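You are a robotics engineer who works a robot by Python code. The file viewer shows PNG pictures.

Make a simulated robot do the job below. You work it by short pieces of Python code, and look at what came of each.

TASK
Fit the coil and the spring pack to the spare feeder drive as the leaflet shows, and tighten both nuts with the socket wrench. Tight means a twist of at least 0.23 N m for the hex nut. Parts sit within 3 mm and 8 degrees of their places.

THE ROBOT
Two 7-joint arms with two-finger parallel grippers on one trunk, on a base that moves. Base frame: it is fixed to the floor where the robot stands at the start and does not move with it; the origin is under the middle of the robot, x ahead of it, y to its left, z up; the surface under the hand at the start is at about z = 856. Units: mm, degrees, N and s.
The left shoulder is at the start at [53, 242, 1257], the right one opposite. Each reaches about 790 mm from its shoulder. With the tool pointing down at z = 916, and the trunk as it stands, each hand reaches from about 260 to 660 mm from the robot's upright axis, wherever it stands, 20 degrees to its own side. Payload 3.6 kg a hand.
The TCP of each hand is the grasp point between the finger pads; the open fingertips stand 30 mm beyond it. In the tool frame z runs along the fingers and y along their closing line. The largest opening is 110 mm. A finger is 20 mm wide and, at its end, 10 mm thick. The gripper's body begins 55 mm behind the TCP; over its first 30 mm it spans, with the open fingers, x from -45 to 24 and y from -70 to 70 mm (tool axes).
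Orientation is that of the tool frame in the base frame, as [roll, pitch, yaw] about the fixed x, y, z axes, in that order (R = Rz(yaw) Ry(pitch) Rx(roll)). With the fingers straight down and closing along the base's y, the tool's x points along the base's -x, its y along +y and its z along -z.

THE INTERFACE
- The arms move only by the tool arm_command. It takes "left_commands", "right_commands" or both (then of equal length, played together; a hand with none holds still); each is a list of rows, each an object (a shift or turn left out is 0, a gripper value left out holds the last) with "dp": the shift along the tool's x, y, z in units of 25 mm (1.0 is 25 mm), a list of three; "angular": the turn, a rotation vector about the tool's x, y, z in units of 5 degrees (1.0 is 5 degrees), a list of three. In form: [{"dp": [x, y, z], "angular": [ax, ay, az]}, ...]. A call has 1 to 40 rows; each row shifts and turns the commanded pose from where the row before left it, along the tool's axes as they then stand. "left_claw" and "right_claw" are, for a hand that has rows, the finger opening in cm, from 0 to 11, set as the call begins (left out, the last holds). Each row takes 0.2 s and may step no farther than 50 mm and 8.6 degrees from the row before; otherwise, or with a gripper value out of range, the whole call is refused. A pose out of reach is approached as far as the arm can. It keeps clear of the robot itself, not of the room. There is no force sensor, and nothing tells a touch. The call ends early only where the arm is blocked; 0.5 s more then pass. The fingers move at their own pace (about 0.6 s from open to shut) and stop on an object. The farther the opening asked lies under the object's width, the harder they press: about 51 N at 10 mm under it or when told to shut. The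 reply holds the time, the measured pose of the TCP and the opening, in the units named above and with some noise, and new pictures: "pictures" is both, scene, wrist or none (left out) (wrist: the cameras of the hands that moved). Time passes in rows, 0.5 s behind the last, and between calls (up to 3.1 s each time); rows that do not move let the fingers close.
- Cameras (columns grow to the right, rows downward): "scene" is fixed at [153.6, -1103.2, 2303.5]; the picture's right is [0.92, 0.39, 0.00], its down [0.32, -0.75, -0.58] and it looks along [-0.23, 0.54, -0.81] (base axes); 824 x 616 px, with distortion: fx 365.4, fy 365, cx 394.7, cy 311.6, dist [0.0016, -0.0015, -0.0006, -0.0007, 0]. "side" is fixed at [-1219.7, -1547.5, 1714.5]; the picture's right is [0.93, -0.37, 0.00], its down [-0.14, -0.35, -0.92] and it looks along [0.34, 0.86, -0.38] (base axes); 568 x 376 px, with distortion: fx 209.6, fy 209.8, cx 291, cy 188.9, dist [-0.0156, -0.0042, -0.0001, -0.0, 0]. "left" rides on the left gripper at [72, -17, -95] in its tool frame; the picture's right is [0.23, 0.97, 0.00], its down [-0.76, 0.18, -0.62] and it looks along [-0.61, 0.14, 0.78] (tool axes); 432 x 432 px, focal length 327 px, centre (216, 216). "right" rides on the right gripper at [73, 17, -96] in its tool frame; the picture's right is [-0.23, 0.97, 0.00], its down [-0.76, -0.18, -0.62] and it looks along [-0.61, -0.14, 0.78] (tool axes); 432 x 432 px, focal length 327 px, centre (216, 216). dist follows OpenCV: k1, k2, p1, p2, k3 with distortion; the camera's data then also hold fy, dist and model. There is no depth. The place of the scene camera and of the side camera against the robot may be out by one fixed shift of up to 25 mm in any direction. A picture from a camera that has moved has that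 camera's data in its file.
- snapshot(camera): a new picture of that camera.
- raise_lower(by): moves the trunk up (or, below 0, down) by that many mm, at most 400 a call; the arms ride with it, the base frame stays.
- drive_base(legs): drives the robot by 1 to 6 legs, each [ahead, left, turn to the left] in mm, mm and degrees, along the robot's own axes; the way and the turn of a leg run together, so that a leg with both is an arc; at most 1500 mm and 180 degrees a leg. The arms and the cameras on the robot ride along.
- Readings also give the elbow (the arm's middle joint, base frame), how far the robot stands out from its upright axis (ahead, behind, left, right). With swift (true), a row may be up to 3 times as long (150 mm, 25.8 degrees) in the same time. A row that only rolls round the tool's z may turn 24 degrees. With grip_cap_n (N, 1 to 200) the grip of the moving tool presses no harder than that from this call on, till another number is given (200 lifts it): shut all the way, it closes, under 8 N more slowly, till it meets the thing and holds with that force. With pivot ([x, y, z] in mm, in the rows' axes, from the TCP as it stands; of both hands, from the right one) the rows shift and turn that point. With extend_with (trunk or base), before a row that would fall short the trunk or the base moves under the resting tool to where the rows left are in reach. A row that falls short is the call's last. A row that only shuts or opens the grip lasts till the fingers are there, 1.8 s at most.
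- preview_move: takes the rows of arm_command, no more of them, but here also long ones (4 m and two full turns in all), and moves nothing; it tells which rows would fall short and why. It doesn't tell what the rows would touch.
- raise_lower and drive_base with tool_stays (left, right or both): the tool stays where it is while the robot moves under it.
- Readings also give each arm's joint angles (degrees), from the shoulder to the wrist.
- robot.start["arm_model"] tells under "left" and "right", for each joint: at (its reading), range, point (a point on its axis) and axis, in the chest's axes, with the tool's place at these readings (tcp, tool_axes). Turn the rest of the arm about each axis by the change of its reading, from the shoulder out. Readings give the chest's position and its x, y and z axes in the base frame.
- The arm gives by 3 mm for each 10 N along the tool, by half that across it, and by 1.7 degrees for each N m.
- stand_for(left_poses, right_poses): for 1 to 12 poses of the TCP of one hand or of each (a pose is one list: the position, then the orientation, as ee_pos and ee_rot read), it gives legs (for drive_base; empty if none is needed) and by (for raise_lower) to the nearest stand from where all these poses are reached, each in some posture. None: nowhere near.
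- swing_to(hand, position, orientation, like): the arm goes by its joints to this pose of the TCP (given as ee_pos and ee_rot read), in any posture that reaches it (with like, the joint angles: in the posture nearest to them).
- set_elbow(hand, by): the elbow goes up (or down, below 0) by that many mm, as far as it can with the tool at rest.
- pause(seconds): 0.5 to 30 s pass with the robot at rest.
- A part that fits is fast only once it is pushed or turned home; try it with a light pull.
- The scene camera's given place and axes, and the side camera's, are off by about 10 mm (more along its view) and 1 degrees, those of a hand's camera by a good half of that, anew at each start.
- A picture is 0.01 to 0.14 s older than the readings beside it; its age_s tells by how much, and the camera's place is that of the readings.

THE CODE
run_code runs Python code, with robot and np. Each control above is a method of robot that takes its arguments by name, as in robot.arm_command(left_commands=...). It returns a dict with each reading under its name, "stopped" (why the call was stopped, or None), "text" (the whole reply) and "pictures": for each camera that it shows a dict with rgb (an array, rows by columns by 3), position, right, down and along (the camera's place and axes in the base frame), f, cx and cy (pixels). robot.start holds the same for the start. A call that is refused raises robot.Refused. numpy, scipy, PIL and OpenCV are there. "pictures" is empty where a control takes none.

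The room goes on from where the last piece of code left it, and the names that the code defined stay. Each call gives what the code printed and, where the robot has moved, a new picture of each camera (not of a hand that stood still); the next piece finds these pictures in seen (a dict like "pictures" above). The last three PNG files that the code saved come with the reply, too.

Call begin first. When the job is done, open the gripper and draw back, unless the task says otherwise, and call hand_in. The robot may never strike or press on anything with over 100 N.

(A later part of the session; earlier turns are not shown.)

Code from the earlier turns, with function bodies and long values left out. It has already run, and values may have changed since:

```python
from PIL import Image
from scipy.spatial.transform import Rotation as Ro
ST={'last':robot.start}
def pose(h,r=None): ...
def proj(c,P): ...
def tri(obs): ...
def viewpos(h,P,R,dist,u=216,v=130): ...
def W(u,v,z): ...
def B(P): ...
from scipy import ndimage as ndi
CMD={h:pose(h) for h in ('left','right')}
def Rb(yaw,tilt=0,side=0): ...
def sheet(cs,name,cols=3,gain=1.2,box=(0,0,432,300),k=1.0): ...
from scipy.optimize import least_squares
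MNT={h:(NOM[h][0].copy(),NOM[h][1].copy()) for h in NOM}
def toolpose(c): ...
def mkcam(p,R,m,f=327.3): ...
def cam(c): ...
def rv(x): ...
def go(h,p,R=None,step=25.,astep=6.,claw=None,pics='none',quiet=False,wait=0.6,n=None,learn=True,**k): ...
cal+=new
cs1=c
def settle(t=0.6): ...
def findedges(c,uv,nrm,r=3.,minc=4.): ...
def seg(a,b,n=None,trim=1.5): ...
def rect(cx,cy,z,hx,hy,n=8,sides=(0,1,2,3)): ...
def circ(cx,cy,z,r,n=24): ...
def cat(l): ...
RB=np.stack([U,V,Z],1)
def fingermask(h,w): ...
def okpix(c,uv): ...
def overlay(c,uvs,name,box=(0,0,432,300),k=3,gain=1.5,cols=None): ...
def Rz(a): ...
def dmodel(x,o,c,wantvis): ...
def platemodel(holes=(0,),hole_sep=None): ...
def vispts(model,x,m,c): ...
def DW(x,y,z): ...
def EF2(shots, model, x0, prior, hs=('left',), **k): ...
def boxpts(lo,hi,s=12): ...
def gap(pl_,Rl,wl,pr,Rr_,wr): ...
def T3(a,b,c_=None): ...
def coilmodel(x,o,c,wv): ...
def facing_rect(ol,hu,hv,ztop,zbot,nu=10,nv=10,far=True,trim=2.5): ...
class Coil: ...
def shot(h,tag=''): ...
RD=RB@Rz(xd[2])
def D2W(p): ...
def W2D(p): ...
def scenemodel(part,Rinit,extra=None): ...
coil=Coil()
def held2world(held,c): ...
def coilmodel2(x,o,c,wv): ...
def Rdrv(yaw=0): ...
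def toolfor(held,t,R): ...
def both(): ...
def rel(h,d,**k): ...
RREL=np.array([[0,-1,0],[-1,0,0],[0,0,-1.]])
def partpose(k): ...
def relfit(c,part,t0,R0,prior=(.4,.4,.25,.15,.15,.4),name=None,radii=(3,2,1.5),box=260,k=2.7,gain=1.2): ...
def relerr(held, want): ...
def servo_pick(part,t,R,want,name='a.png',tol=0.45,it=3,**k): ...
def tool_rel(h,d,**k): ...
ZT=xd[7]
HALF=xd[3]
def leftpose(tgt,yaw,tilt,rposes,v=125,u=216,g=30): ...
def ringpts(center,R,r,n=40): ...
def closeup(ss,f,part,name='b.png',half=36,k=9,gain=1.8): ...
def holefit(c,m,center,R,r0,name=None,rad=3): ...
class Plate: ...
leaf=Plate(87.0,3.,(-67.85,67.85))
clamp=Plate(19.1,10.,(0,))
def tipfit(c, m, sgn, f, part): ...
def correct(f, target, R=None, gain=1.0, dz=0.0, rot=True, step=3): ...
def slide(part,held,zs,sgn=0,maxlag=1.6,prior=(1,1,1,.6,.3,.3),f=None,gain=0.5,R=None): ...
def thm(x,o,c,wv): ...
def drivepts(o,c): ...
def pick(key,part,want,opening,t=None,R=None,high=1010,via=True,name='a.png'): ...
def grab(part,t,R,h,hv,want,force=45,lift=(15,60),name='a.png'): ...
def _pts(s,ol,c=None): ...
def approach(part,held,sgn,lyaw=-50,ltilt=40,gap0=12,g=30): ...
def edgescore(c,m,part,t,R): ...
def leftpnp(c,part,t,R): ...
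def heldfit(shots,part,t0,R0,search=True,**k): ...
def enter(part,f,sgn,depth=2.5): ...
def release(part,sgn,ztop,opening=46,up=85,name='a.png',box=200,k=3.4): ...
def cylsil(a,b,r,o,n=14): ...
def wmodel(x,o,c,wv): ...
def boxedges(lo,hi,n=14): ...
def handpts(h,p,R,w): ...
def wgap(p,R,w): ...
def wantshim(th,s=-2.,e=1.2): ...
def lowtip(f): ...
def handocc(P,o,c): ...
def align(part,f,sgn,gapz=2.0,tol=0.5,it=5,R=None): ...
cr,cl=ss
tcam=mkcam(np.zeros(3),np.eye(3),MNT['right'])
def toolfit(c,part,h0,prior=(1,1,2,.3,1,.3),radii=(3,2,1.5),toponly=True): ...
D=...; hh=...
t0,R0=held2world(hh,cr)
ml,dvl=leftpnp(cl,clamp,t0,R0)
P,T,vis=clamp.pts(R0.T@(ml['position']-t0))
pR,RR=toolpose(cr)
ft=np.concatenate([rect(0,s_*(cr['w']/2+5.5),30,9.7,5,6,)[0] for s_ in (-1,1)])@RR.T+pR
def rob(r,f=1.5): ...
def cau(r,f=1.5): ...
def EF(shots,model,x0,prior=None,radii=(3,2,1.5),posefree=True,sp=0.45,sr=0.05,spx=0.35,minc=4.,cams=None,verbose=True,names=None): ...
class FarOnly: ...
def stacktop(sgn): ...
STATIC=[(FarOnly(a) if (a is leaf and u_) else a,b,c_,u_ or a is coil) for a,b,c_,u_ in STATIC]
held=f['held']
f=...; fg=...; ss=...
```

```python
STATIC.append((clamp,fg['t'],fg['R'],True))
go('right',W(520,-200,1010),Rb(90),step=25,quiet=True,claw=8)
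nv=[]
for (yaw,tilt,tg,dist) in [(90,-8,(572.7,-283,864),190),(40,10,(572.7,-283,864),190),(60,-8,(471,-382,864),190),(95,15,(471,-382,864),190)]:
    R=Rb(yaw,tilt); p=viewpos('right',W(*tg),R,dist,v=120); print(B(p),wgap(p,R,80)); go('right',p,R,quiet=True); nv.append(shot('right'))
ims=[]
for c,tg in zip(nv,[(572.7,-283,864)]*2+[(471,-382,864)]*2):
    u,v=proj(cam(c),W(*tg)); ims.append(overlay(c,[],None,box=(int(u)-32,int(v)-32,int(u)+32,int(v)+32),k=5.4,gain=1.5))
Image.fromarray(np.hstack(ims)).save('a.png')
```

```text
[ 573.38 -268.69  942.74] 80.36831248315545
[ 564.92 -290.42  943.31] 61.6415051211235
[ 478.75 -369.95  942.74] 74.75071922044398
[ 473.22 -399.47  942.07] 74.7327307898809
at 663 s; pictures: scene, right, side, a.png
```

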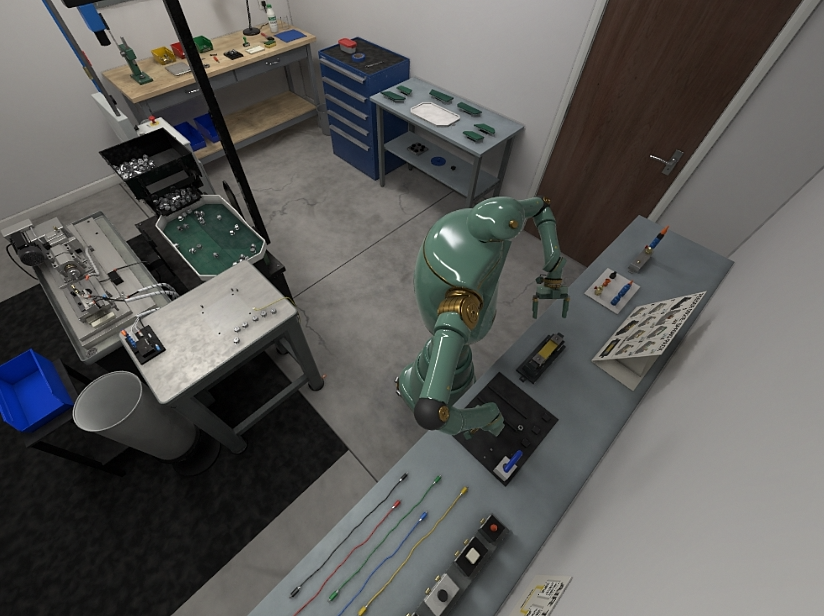

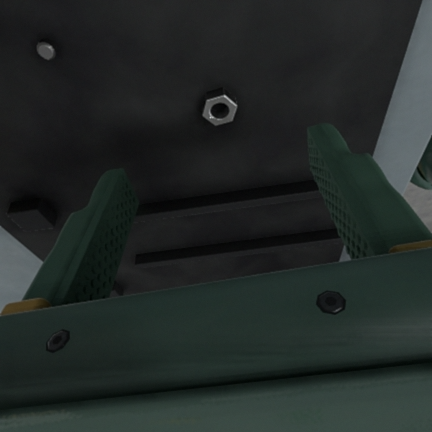

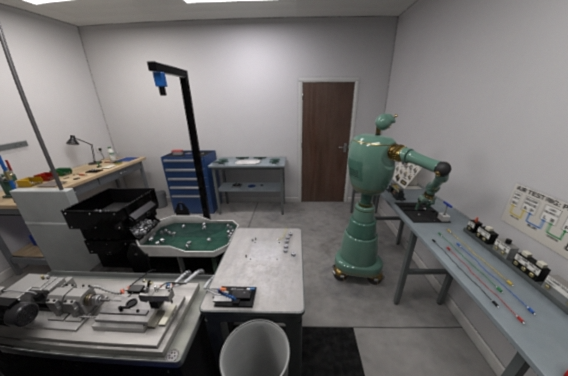

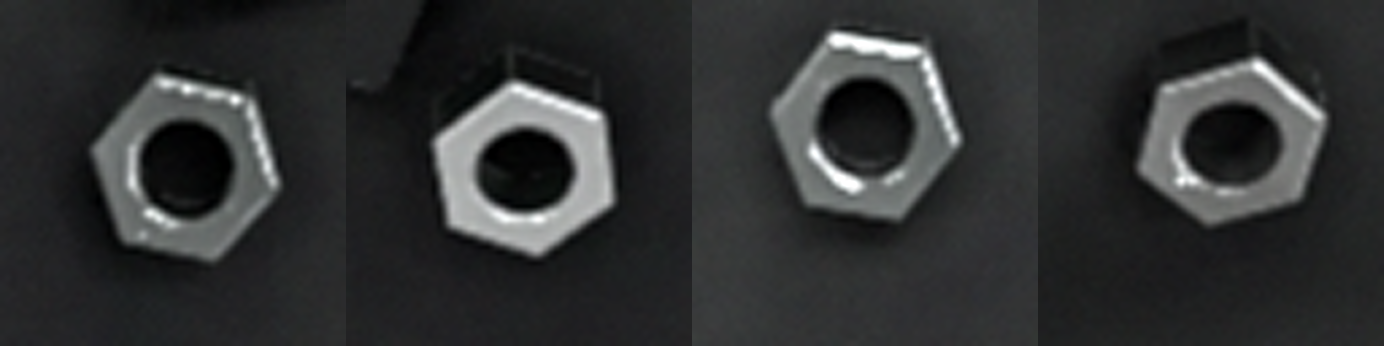

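```python
class Nut:
    af,rh,th,holes=8.5,5.0,8.,(0,)
    def pts(s,ol,c=None):
        L=[];vis=[]; R_=s.af/np.cos(np.pi/6)
        for i in range(6):
            a=np.radians(60*i); n_=np.array([np.cos(a),np.sin(a)]); q0=R_*np.array([np.cos(a-np.pi/6),np.sin(a-np.pi/6)]); q1=R_*np.array([np.cos(a+np.pi/6),np.sin(a+np.pi/6)])
            px=(ol[:2]@n_-s.af)*s.th/np.linalg.norm(ol)**2*327
            L.append(seg((*q0,0),(*q1,0),7,1.2)); vis+=[bool(px>2.2 or px<0.7)]*7
            L.append(seg((*q0,-s.th),(*q1,-s.th),7,1.2)); vis+=[bool(px>4 and s.useb)]*7
        L.append(circ(0,0,0,s.rh,32)); vis+=[True]*32
        P,T=cat(L); return P,T,np.array(vis)
    useb=False
    def box(s): return (-9.3,-9.3,-s.th),(9.3,9.3,0)
def nutmodel(x,o,c,wv):
    k=Nut(); u,v,z,yaw,k.af,k.rh=x; Rm=RB@Rz(yaw); t=W(u,v,z); P,T,vis=k.pts(Rm.T@(o-t)); return P@Rm.T+t,T@Rm.T,vis
NUT={}
for key,cs_,tg in (('n1',nv[:2]+[cs1,cal[5],cal[6]],(572.7,-283,864)),('n2',nv[2:]+[cal[6],cal[7],cal[2]],(471,-382,864))):
    ob=[]
    for c in cs_:
        m=cam(c); u,v=proj(m,W(*tg)); g=c['rgb'].astype(float).mean(2); x0,y0=int(u)-22,int(v)-22
        if y0<0 or x0<0: continue
        P=g[y0:y0+45,x0:x0+45]; mk=ndi.binary_fill_holes(P>60); lab,_=ndi.label(mk); mk=lab==lab[22,22]; yy,xx=np.nonzero(mk); ob.append((m,x0+xx.mean(),y0+yy.mean()))
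    t0=B(tri(ob)[0]); print(key,t0,tri(ob)[1])
    sc_=[(sum(edgescore(c,cam(c),Nut(),W(*t0),RB@Rz(a)) for c in cs_[:2]),a) for a in range(-30,30,3)]; a0=max(sc_)[1]
    x,cm_,D,dv=EF(cs_,nutmodel,[*t0,a0,8.5,5],prior=[1,1,1.5,5,1,1],names='u v z yaw af rh'.split()); NUT[key]=x
    ims=[]
    for c,m in zip(cs_[:3],cm_):
        u,v=proj(m,W(*x[:3])); ims.append(overlay(c,[vispts(nutmodel,x,m,c)],None,box=(max(0,int(u)-26),max(0,int(v)-26),max(0,int(u)-26)+52,max(0,int(v)-26)+52),k=6,gain=1.3))
    Image.fromarray(np.hstack(ims)).save(key+'.png')
```

```text
n1 [ 572.04 -283.2   863.41] [array([-0.2,  1.5]), array([-0.5, -0.2]), array([-0.6,  0.4]), array([ 0.2, -0.4]), array([-0.1, -0.2])]
n [60, 74, 74, 60, 74] med px 0.118
u=572.27(0.35)  v=-283.08(0.22)  z=863.50(0.68)  yaw=4.78(0.40)  af=8.86(0.04)  rh=4.98(0.03)
n2 [ 468.65 -385.54  862.97] [array([-0.9,  0.4]), array([-0.2, -0.1]), array([ 0. , -0.3]), array([-0.2, -0.1]), array([0.2, 0.1])]
n [60, 67, 59, 67, 74] med px 0.122
u=468.80(0.21)  v=-385.54(0.23)  z=863.39(0.48)  yaw=-22.05(0.46)  af=8.72(0.03)  rh=5.05(0.02)
at 663 s; pictures: n1.png, n2.png
```

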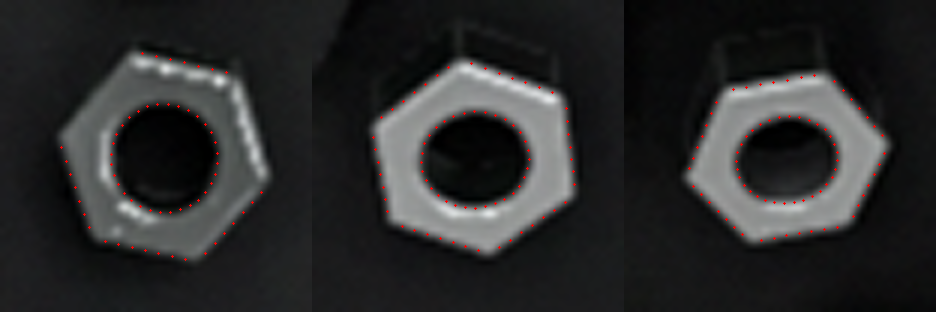

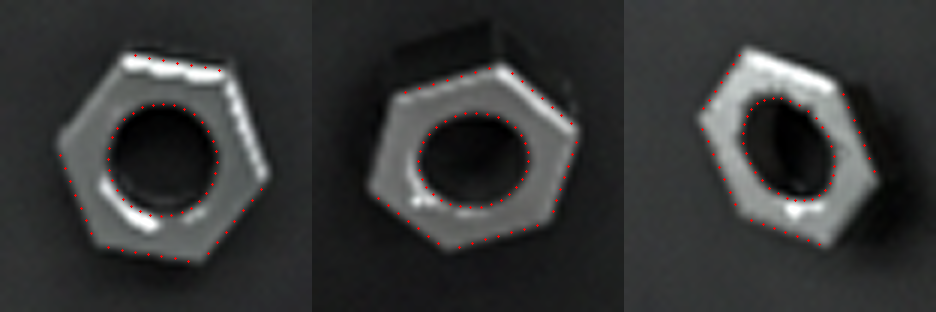

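```python
nut=Nut(); nut.af=8.65; nut.rh=5.1
def nutpose(k): x=NUT[k]; return W(*x[:3]),RB@Rz(x[3])
want=(np.array([0,0,23.8]),RREL.T.copy())
t,R=nutpose('n1')
t,R,h,hv=pick(None,nut,want,27,t=t,R=R,high=950)
```

```text
right B [ 573.71 -282.05  948.5 ] err [ 1.44  1.02 -1.5 ] rerr [-0.21  0.08 -0.28] w 26.5 q [56, 58, -85, 104, 88, -83, 2]
right B [ 572.32 -282.86  906.  ] err [ 0.05  0.22 -1.3 ] rerr [-0.21  0.08 -0.28] w 26.5 q [52, 55, -86, 98, 83, -78, -1]
  in tool [ 0.85 -0.17 42.53] need [ 1.02 -0.08 -1.27] [ 0.12 -0.23 -0.25] n 67
  in tool [-0.14  1.25 43.28] need [ 0.01  1.35 -0.52] [ 0.12 -0.2   0.23] n 67
  in tool [ 0.08  0.07 43.72] need [ 0.24  0.17 -0.08] [ 0.14 -0.21 -0.21] n 67
at 669 s; pictures: scene, right, side, a.png
```

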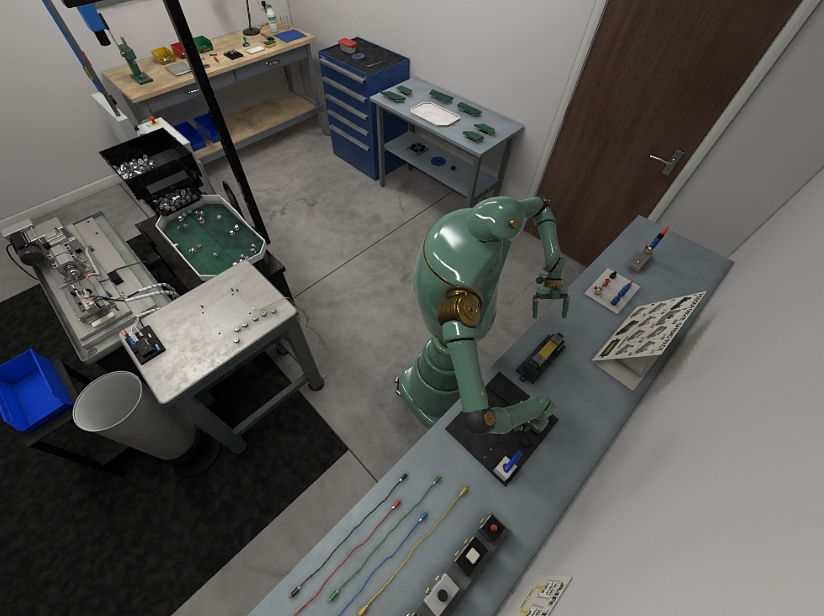

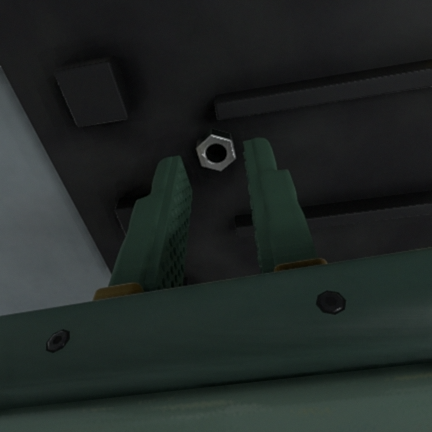

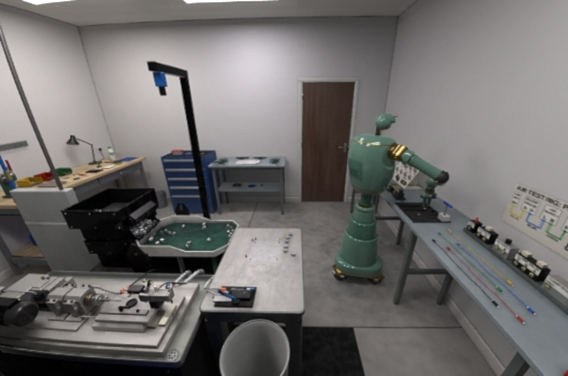

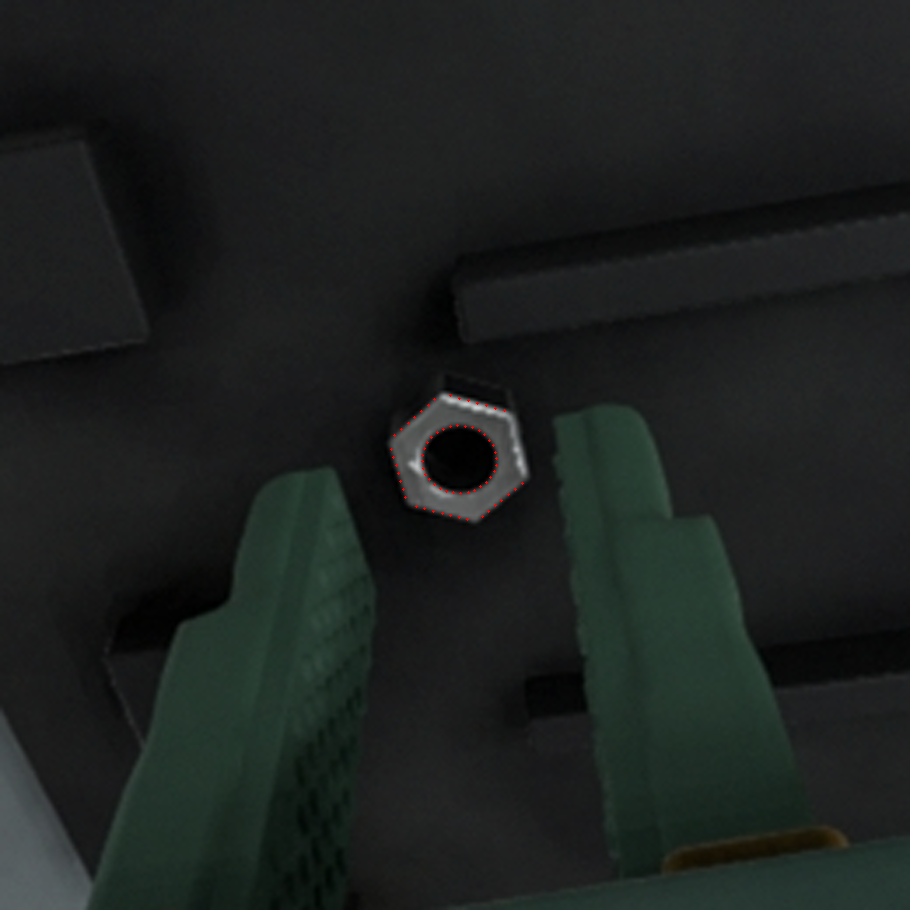

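```python
held=grab(nut,t,R,h,hv,want,force=35,name='n1.png')
p,Rt=toolfor(held,D2W([0,-HALF,ZT+8+12]),RD)
go('right',[CMD['right'][0][0],CMD['right'][0][1],p[2]+25],step=20,quiet=True)
go('right',p+[0,0,25],Rt,step=25,quiet=True); go('right',p,Rt,step=10)
print(gap(*CMD['left'],110,p,Rt,17))
ss=both(); f=heldfit(ss,nut,*held2world(held,ss[0]),prior=(1,1,1,.3,.3,.3),box=120,k=5.7); print(f['held'][0])
```

```text
down [-0.76 -0.93 23.45] need(bench) [0.8  0.71 0.35] [ 0.19 -0.28 -0.18]
right width 16.5 None
  shut [-1.16  0.15 23.68] (array([-0.92,  0.25, -0.12]), array([ 0.23, -0.57, -0.1 ]))
right B [ 571.75 -284.08  961.8 ] err [ 0.76  0.29 -2.21] rerr [-0.19  0.07 -0.17] w 16.5 q [57, 59, -84, 106, 90, -86, 4]
  lifted [-0.98  0.22 23.46] (array([-0.65,  0.3 , -0.34]), array([ 0.21, -0.81, -0.01]))
right B [457.64 -34.96 997.3 ] err [-0.39 -0.4  -0.93] rerr [-0.19  0.19  0.28] w 16.5 q [68, 17, -93, 99, 98, -102, 47]
75.00892889893144
   start [6.3, 1.0, 0.5] part [ -0.84 -67.61 973.75] rot [-0.4   0.23  0.28] n [89, 279] dv [[0.1, 1.2, -0.7], [0.1, 0.1, -0.1]]
[-0.25  0.39 22.3 ]
at 683 s; pictures: scene, right, side, n1.png, a.png
```

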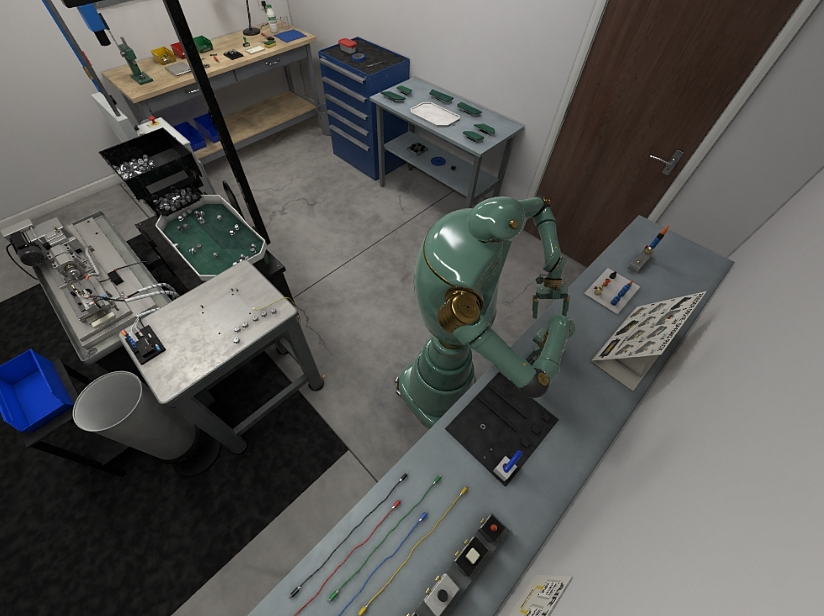

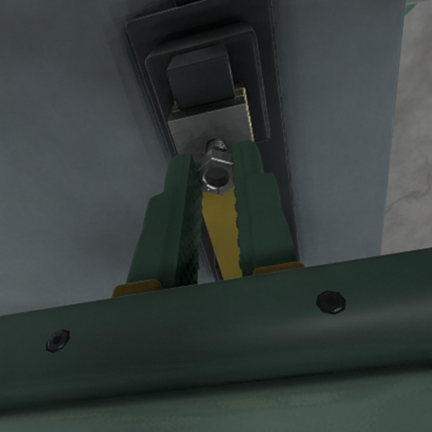

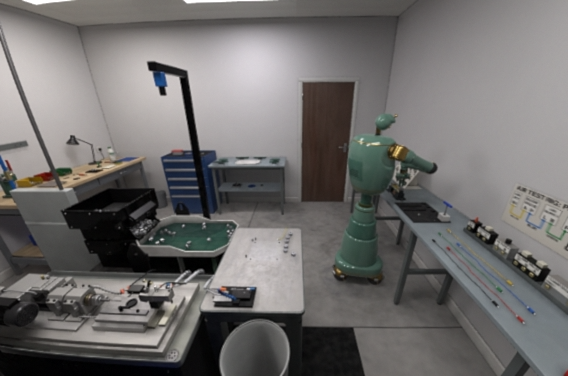

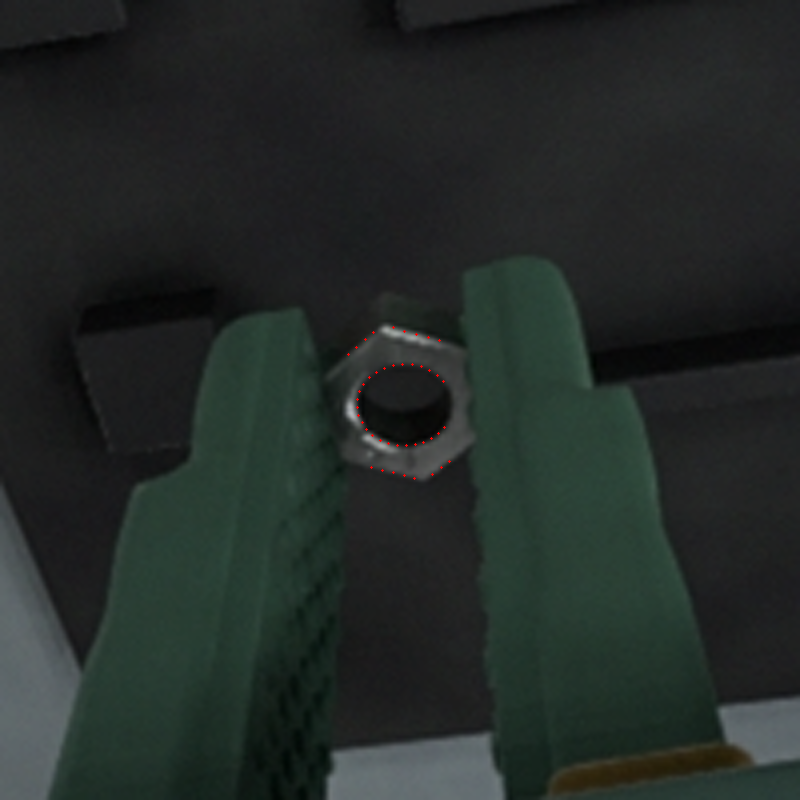

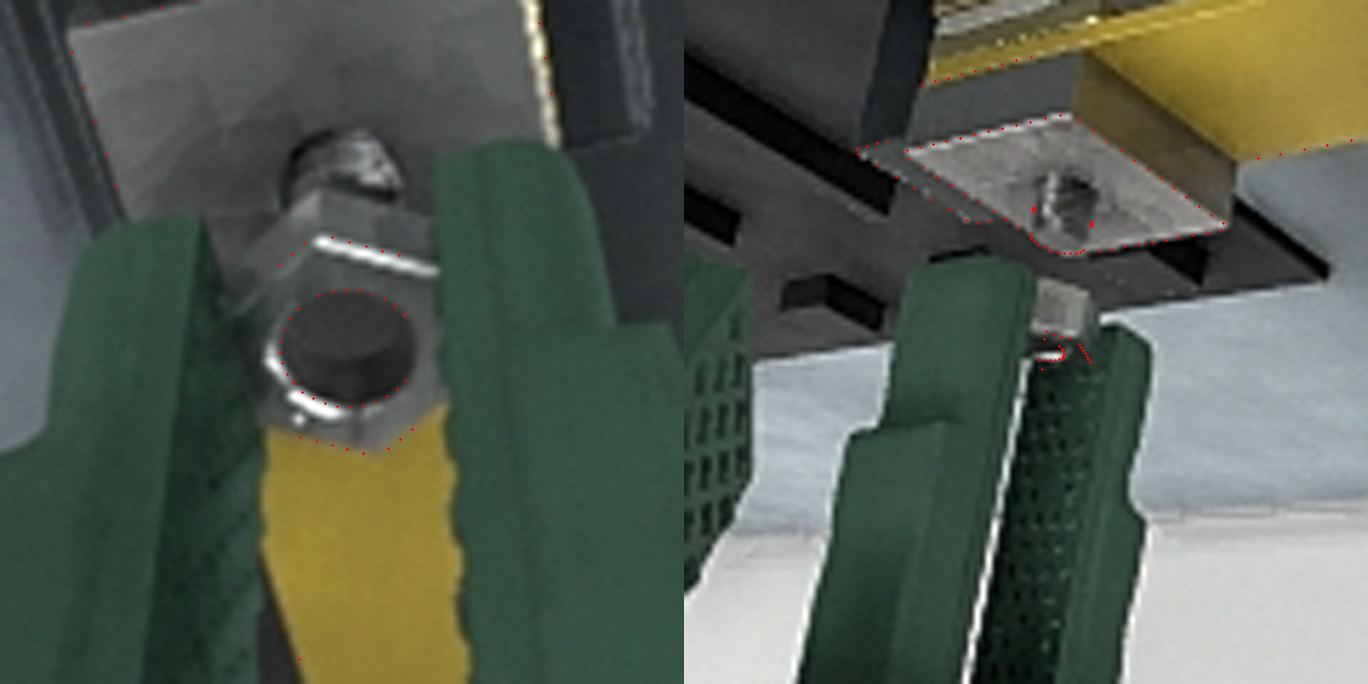

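```python
held=(np.array([-0.8,0.25,23.2]),held[1])
nut.useb=True
Rn=RD@Rz(32)
p,Rt=toolfor(held,D2W([0,-HALF,ZT+8+6]),Rn); print(gap(*CMD['left'],110,p,Rt,17))
go('right',p,Rt,step=5,learn=False)
ss=both(); f=heldfit(ss,nut,*held2world(held,ss[0]),prior=(1,1,1,.3,.3,.3),box=90,k=7.6); print(f['held'][0])
```

```text
83.1437241150434
right B [460.52 -35.59 989.5 ] err [ 2.26 -1.46 -2.46] rerr [-0.04  0.08 -0.22] w 16.5 q [66, 17, -92, 98, 96, -103, 15]
   start [7.4, -1.0, 1.0] part [  1.59 -69.36 966.53] rot [-0.03  0.2  31.78] n [59, 301] dv [[-0.4, -0.4, -0.1], [0.1, 0.0, -0.2]]
[-0.95  0.19 23.38]
at 686 s; pictures: scene, right, side, a.png
```

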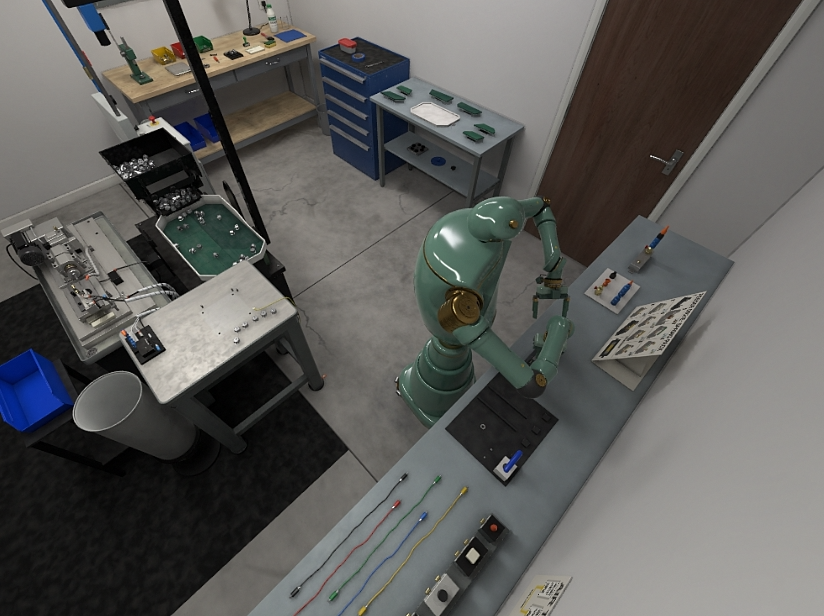

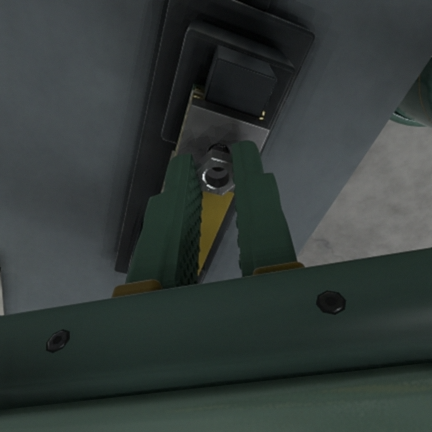

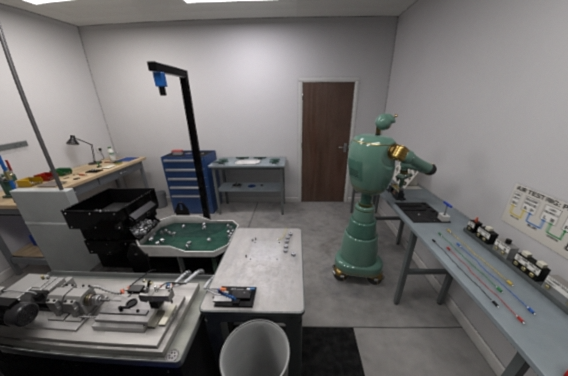

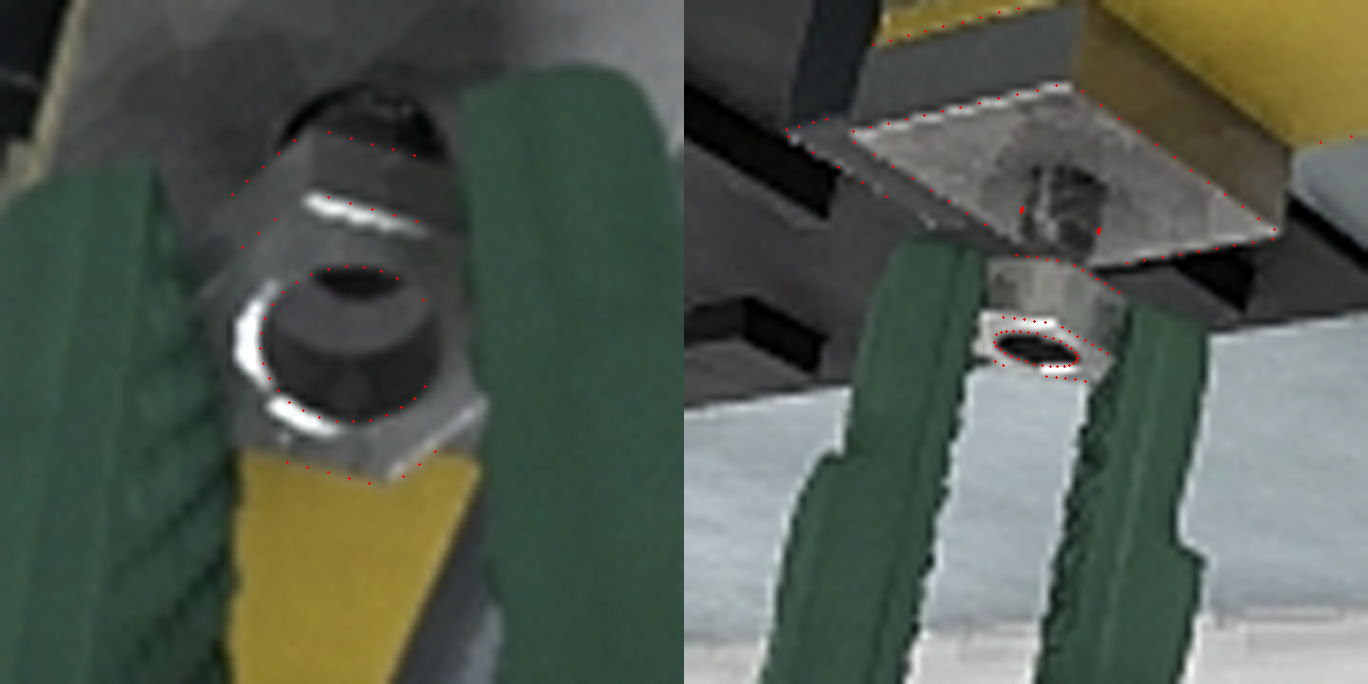

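```python
import inspect
ss,f=align(nut,f,-1,R=Rn,gapz=2.0,tol=0.4,it=5)
print(pose('right'), ST['last']['right_joint angles'])
sheet([ss[0],ss[1]]) if False else None
Image.fromarray(np.hstack([ss[0]['rgb'],ss[1]['rgb']])).resize((1728,864),Image.LANCZOS).save('a.png')
```

```text
start [7.4, 0.5, 0.5] part [ -1.17 -65.98 967.03] rot [ 0.01  0.47 31.87] n [105, 302] dv [[-1.0, 0.2, 0.8], [0.1, 0.1, -0.2]]
   off [-1.17  1.9   4.28] held [-1.17  0.09 23.83]
   start [7.5, -0.5, 0.0] part [ -0.26 -67.   965.19] rot [-0.    0.39 31.78] n [95, 305] dv [[-0.8, 0.4, 0.8], [0.0, 0.1, -0.1]]
   off [-0.26  0.88  2.43] held [-1.35  0.05 24.09]
   start [7.3, 0.0, 1.0] part [ -0.21 -68.28 964.73] rot [-0.13  0.35 31.71] n [90, 296] dv [[-0.7, 0.7, 0.8], [0.1, 0.0, -0.2]]
   off [-0.21 -0.4   1.97] held [-1.12  0.15 23.66]
   start [7.5, 0.0, 1.0] part [ -0.23 -68.17 964.81] rot [-0.1   0.31 31.71] n [97, 304] dv [[-0.7, 0.8, 0.8], [0.1, 0.1, -0.2]]
   off [-0.23 -0.29  2.06] held [-1.11  0.12 23.66]
(array([ 409.6, -211.5,  988.1]), array([[ 0.16, -0.99, -0.  ],
       [-0.99, -0.16, -0.01],
       [ 0.01,  0.01, -1.  ]])) [65.5, 17.3, -91.8, 98.1, 95.3, -102.7, 15.2]
at 690 s; pictures: scene, side, b.png, a.png
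```

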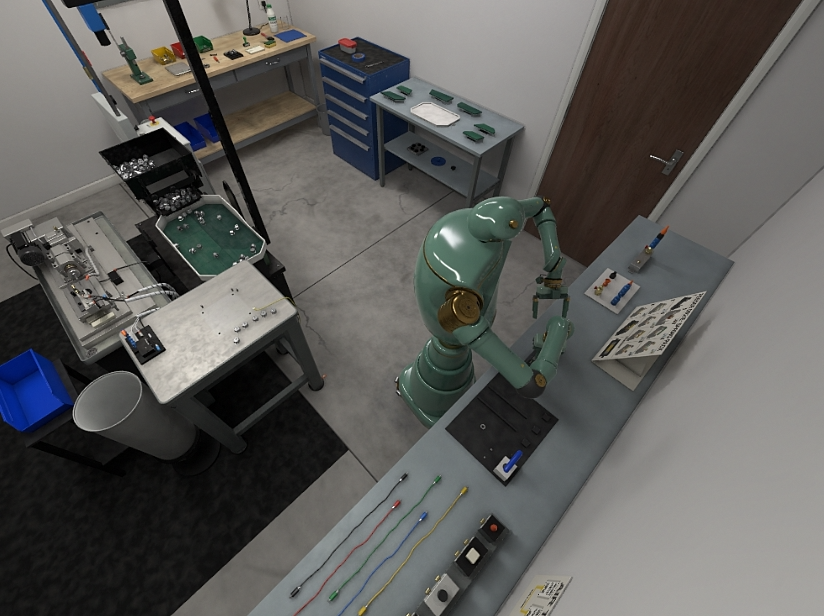

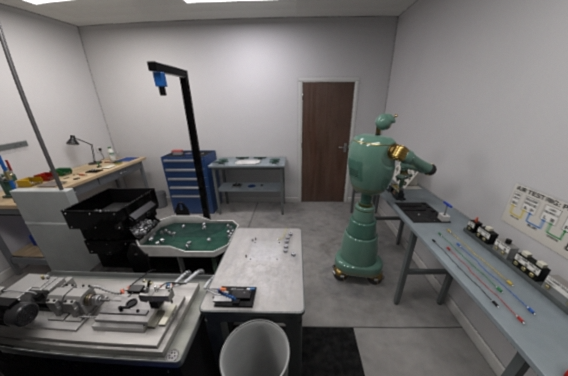

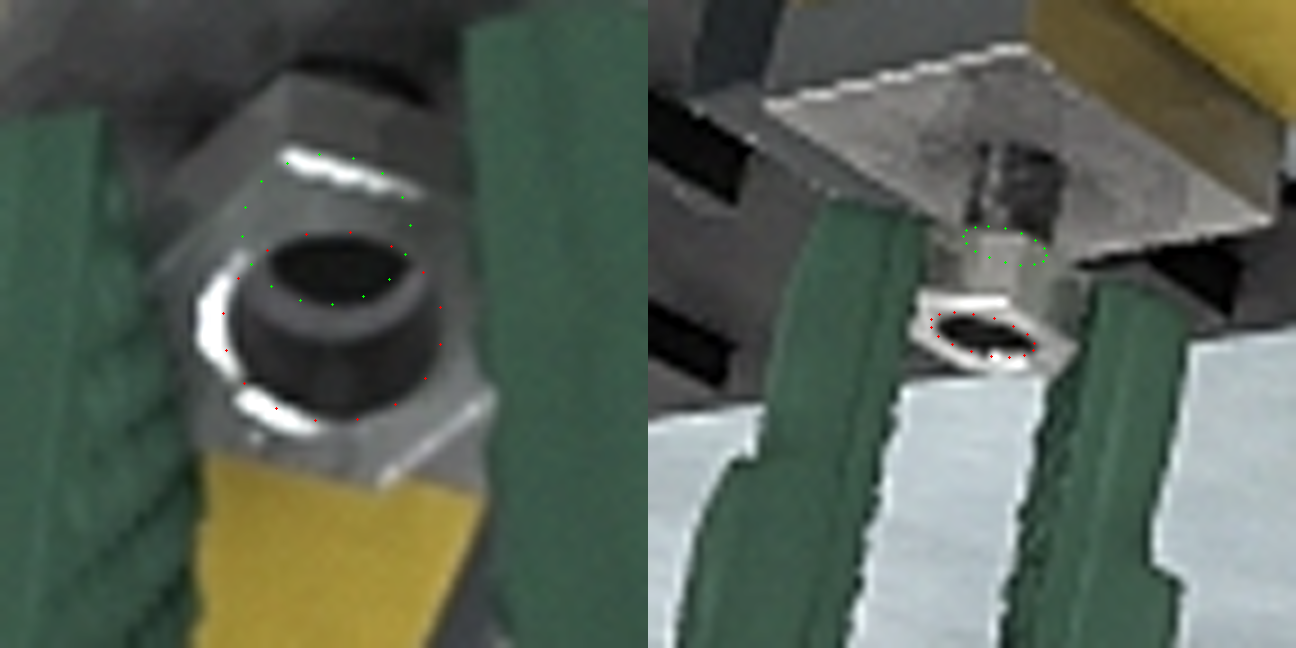

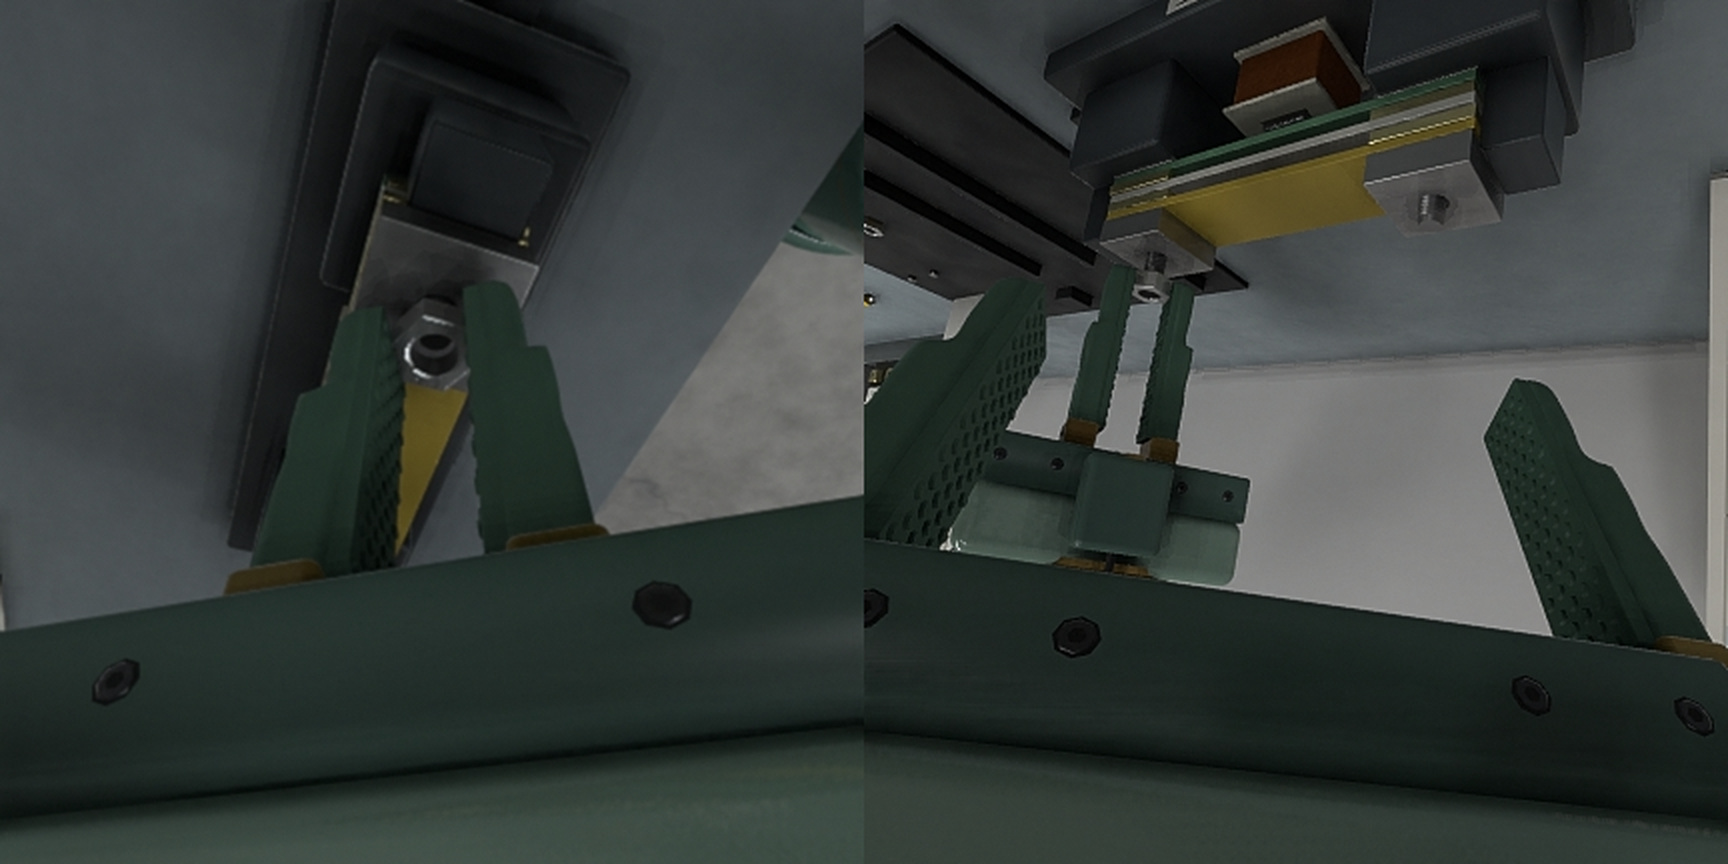

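```python
def mpose(h='right',n=3):
    P=[];Rs=[]
    for i in range(n):
        settle(0.5); p,R=pose(h); P.append(p); Rs.append(R)
    return np.mean(P,0),Ro.from_matrix(Rs).mean().as_matrix()
held=f['held']
def nfit(held,name=None,search=True):
    ss=both(); f=heldfit(ss,nut,*held2world(held,ss[0]),prior=(1,1,1,.5,.5,.5),name=name,search=search)
    return ss,f
pm,Rm=mpose(); print('cmd',W2D(CMD['right'][0]),'meas',W2D(pm))
for i in range(5):
    rel('right',[0,0,-1],quiet=True)
    pm,Rm=mpose(); ss,f=nfit(held)
    print('>>> cmd',W2D(CMD['right'][0]),'meas',W2D(pm),'nut bottom',W2D(f['t'])[2]-8,'held',f['held'][0])
closeup(ss,f,nut)
```

```text
cmd [  0.57 -68.69 989.07] meas [  1.95 -68.63 988.1 ]
   start [7.7, 0.5, 0.5] part [  0.13 -67.9  964.32] rot [-0.17  0.63 31.62] n [89, 301] dv [[-0.8, 0.5, 0.8], [-0.0, 0.2, -0.1]]
>>> cmd [  0.57 -68.69 988.07] meas [  2.28 -68.38 987.7 ] nut bottom 956.3234735689514 held [-1.26  0.08 23.94]
   start [8.4, 0.0, 0.5] part [  0.41 -67.7  963.01] rot [-0.18  0.68 31.64] n [90, 274] dv [[-0.4, 0.2, 0.4], [0.0, 0.1, -0.1]]
>>> cmd [  0.57 -68.69 987.07] meas [  1.92 -69.07 985.6 ] nut bottom 955.0086796512924 held [-1.24  0.1  23.89]
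   start [8.2, 0.0, 0.0] part [ -0.07 -67.42 962.85] rot [-0.2   0.41 31.65] n [87, 274] dv [[-0.3, 0.6, 0.2], [0.1, 0.0, -0.2]]
>>> cmd [  0.57 -68.69 986.07] meas [  0.97 -69.14 985.6 ] nut bottom 954.8451420052107 held [-1.13  0.15 23.67]
   start [8.3, 0.0, 0.0] part [ -0.26 -67.65 961.3 ] rot [ 0.05  0.62 31.63] n [88, 270] dv [[-0.9, 0.4, 0.5], [0.0, 0.1, -0.1]]
>>> cmd [  0.57 -68.69 985.07] meas [  1.93 -68.85 984.3 ] nut bottom 953.3005783518082 held [-1.32  0.09 24.  ]
   start [8.6, 0.5, 0.5] part [ -0.8  -67.17 960.14] rot [-0.19  0.58 31.72] n [93, 266] dv [[-0.0, 0.2, 0.1], [0.1, 0.1, -0.2]]
>>> cmd [  0.57 -68.69 984.07] meas [  0.37 -68.2  983.4 ] nut bottom 952.1396734357053 held [-1.04  0.19 23.44]
at 704 s; pictures: scene, right, side, b.png
```

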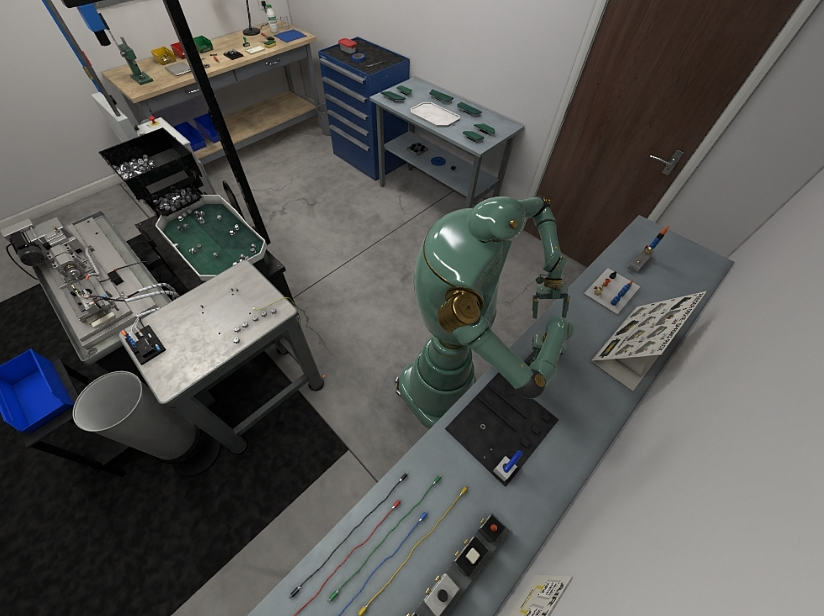

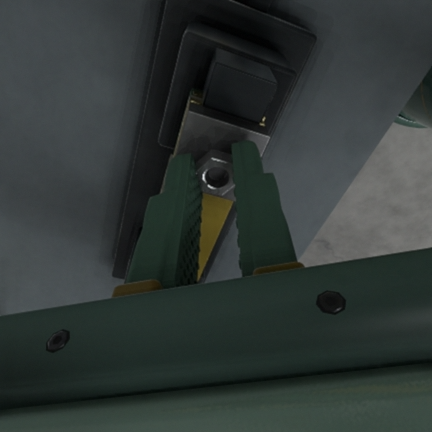

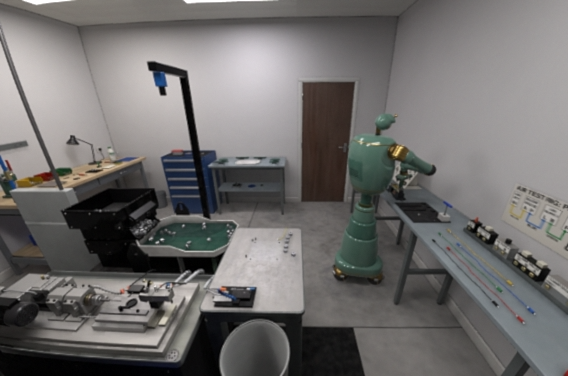

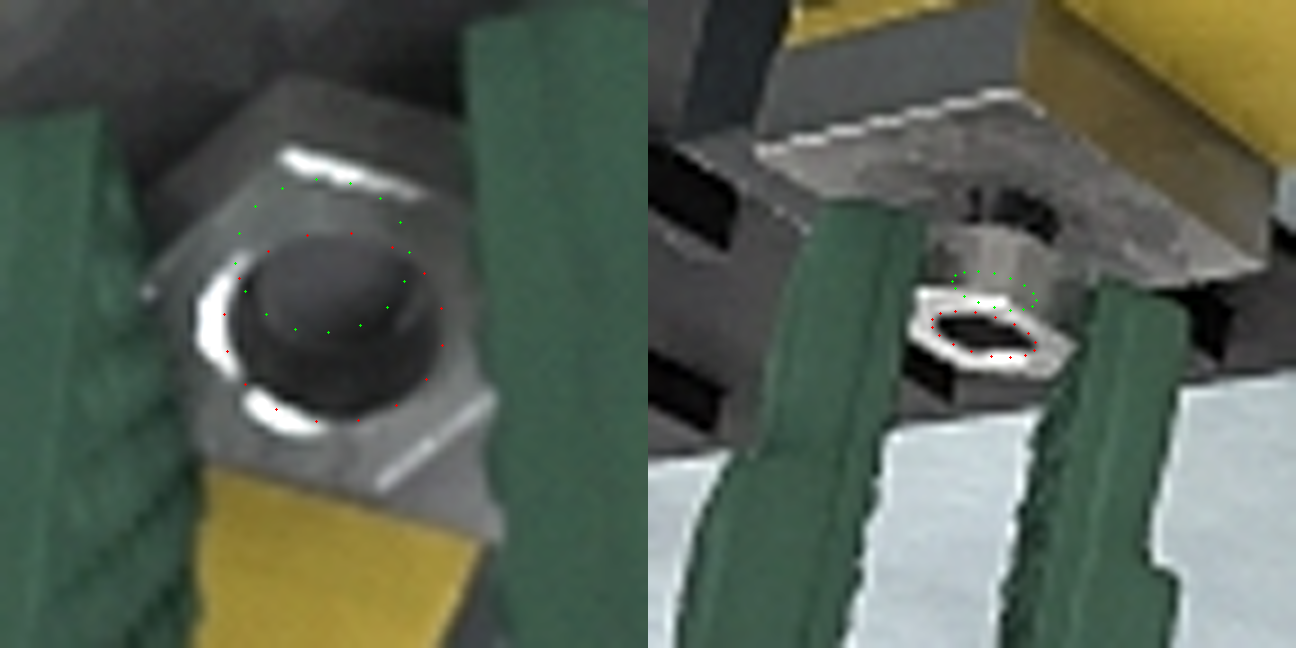

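```python
for i in range(3):
    rel('right',[0,0,-1],quiet=True)
    pm,Rm=mpose(); ss,f=nfit(held)
    print('>>> cmd',W2D(CMD['right'][0]),'meas',W2D(pm),'nut bottom',W2D(f['t'])[2]-8,'held',f['held'][0])
closeup(ss,f,nut)
```

```text
start [8.8, 0.5, 0.5] part [ -0.82 -67.19 960.16] rot [-0.25  0.63 31.72] n [93, 269] dv [[-0.0, 0.3, 0.1], [0.1, 0.1, -0.2]]
>>> cmd [  0.57 -68.69 983.07] meas [  0.37 -68.2  983.4 ] nut bottom 952.1628991708369 held [-1.    0.19 23.35]
   start [8.0, -0.5, 1.0] part [ -0.91 -66.86 959.1 ] rot [ 0.24  0.54 31.57] n [91, 270] dv [[-0.6, 0.6, 0.6], [0.1, 0.0, -0.2]]
>>> cmd [  0.57 -68.69 982.07] meas [  1.32 -68.67 982.73] nut bottom 951.0973553196486 held [-1.24  0.14 23.83]
   start [8.1, -0.5, 1.0] part [ -0.92 -66.85 959.04] rot [ 0.28  0.67 31.6 ] n [92, 272] dv [[-0.5, 0.6, 0.6], [0.1, 0.1, -0.2]]
>>> cmd [  0.57 -68.69 981.07] meas [  1.32 -68.67 982.7 ] nut bottom 951.0439259097898 held [-1.22  0.16 23.78]
at 712 s; pictures: scene, side, b.png
```

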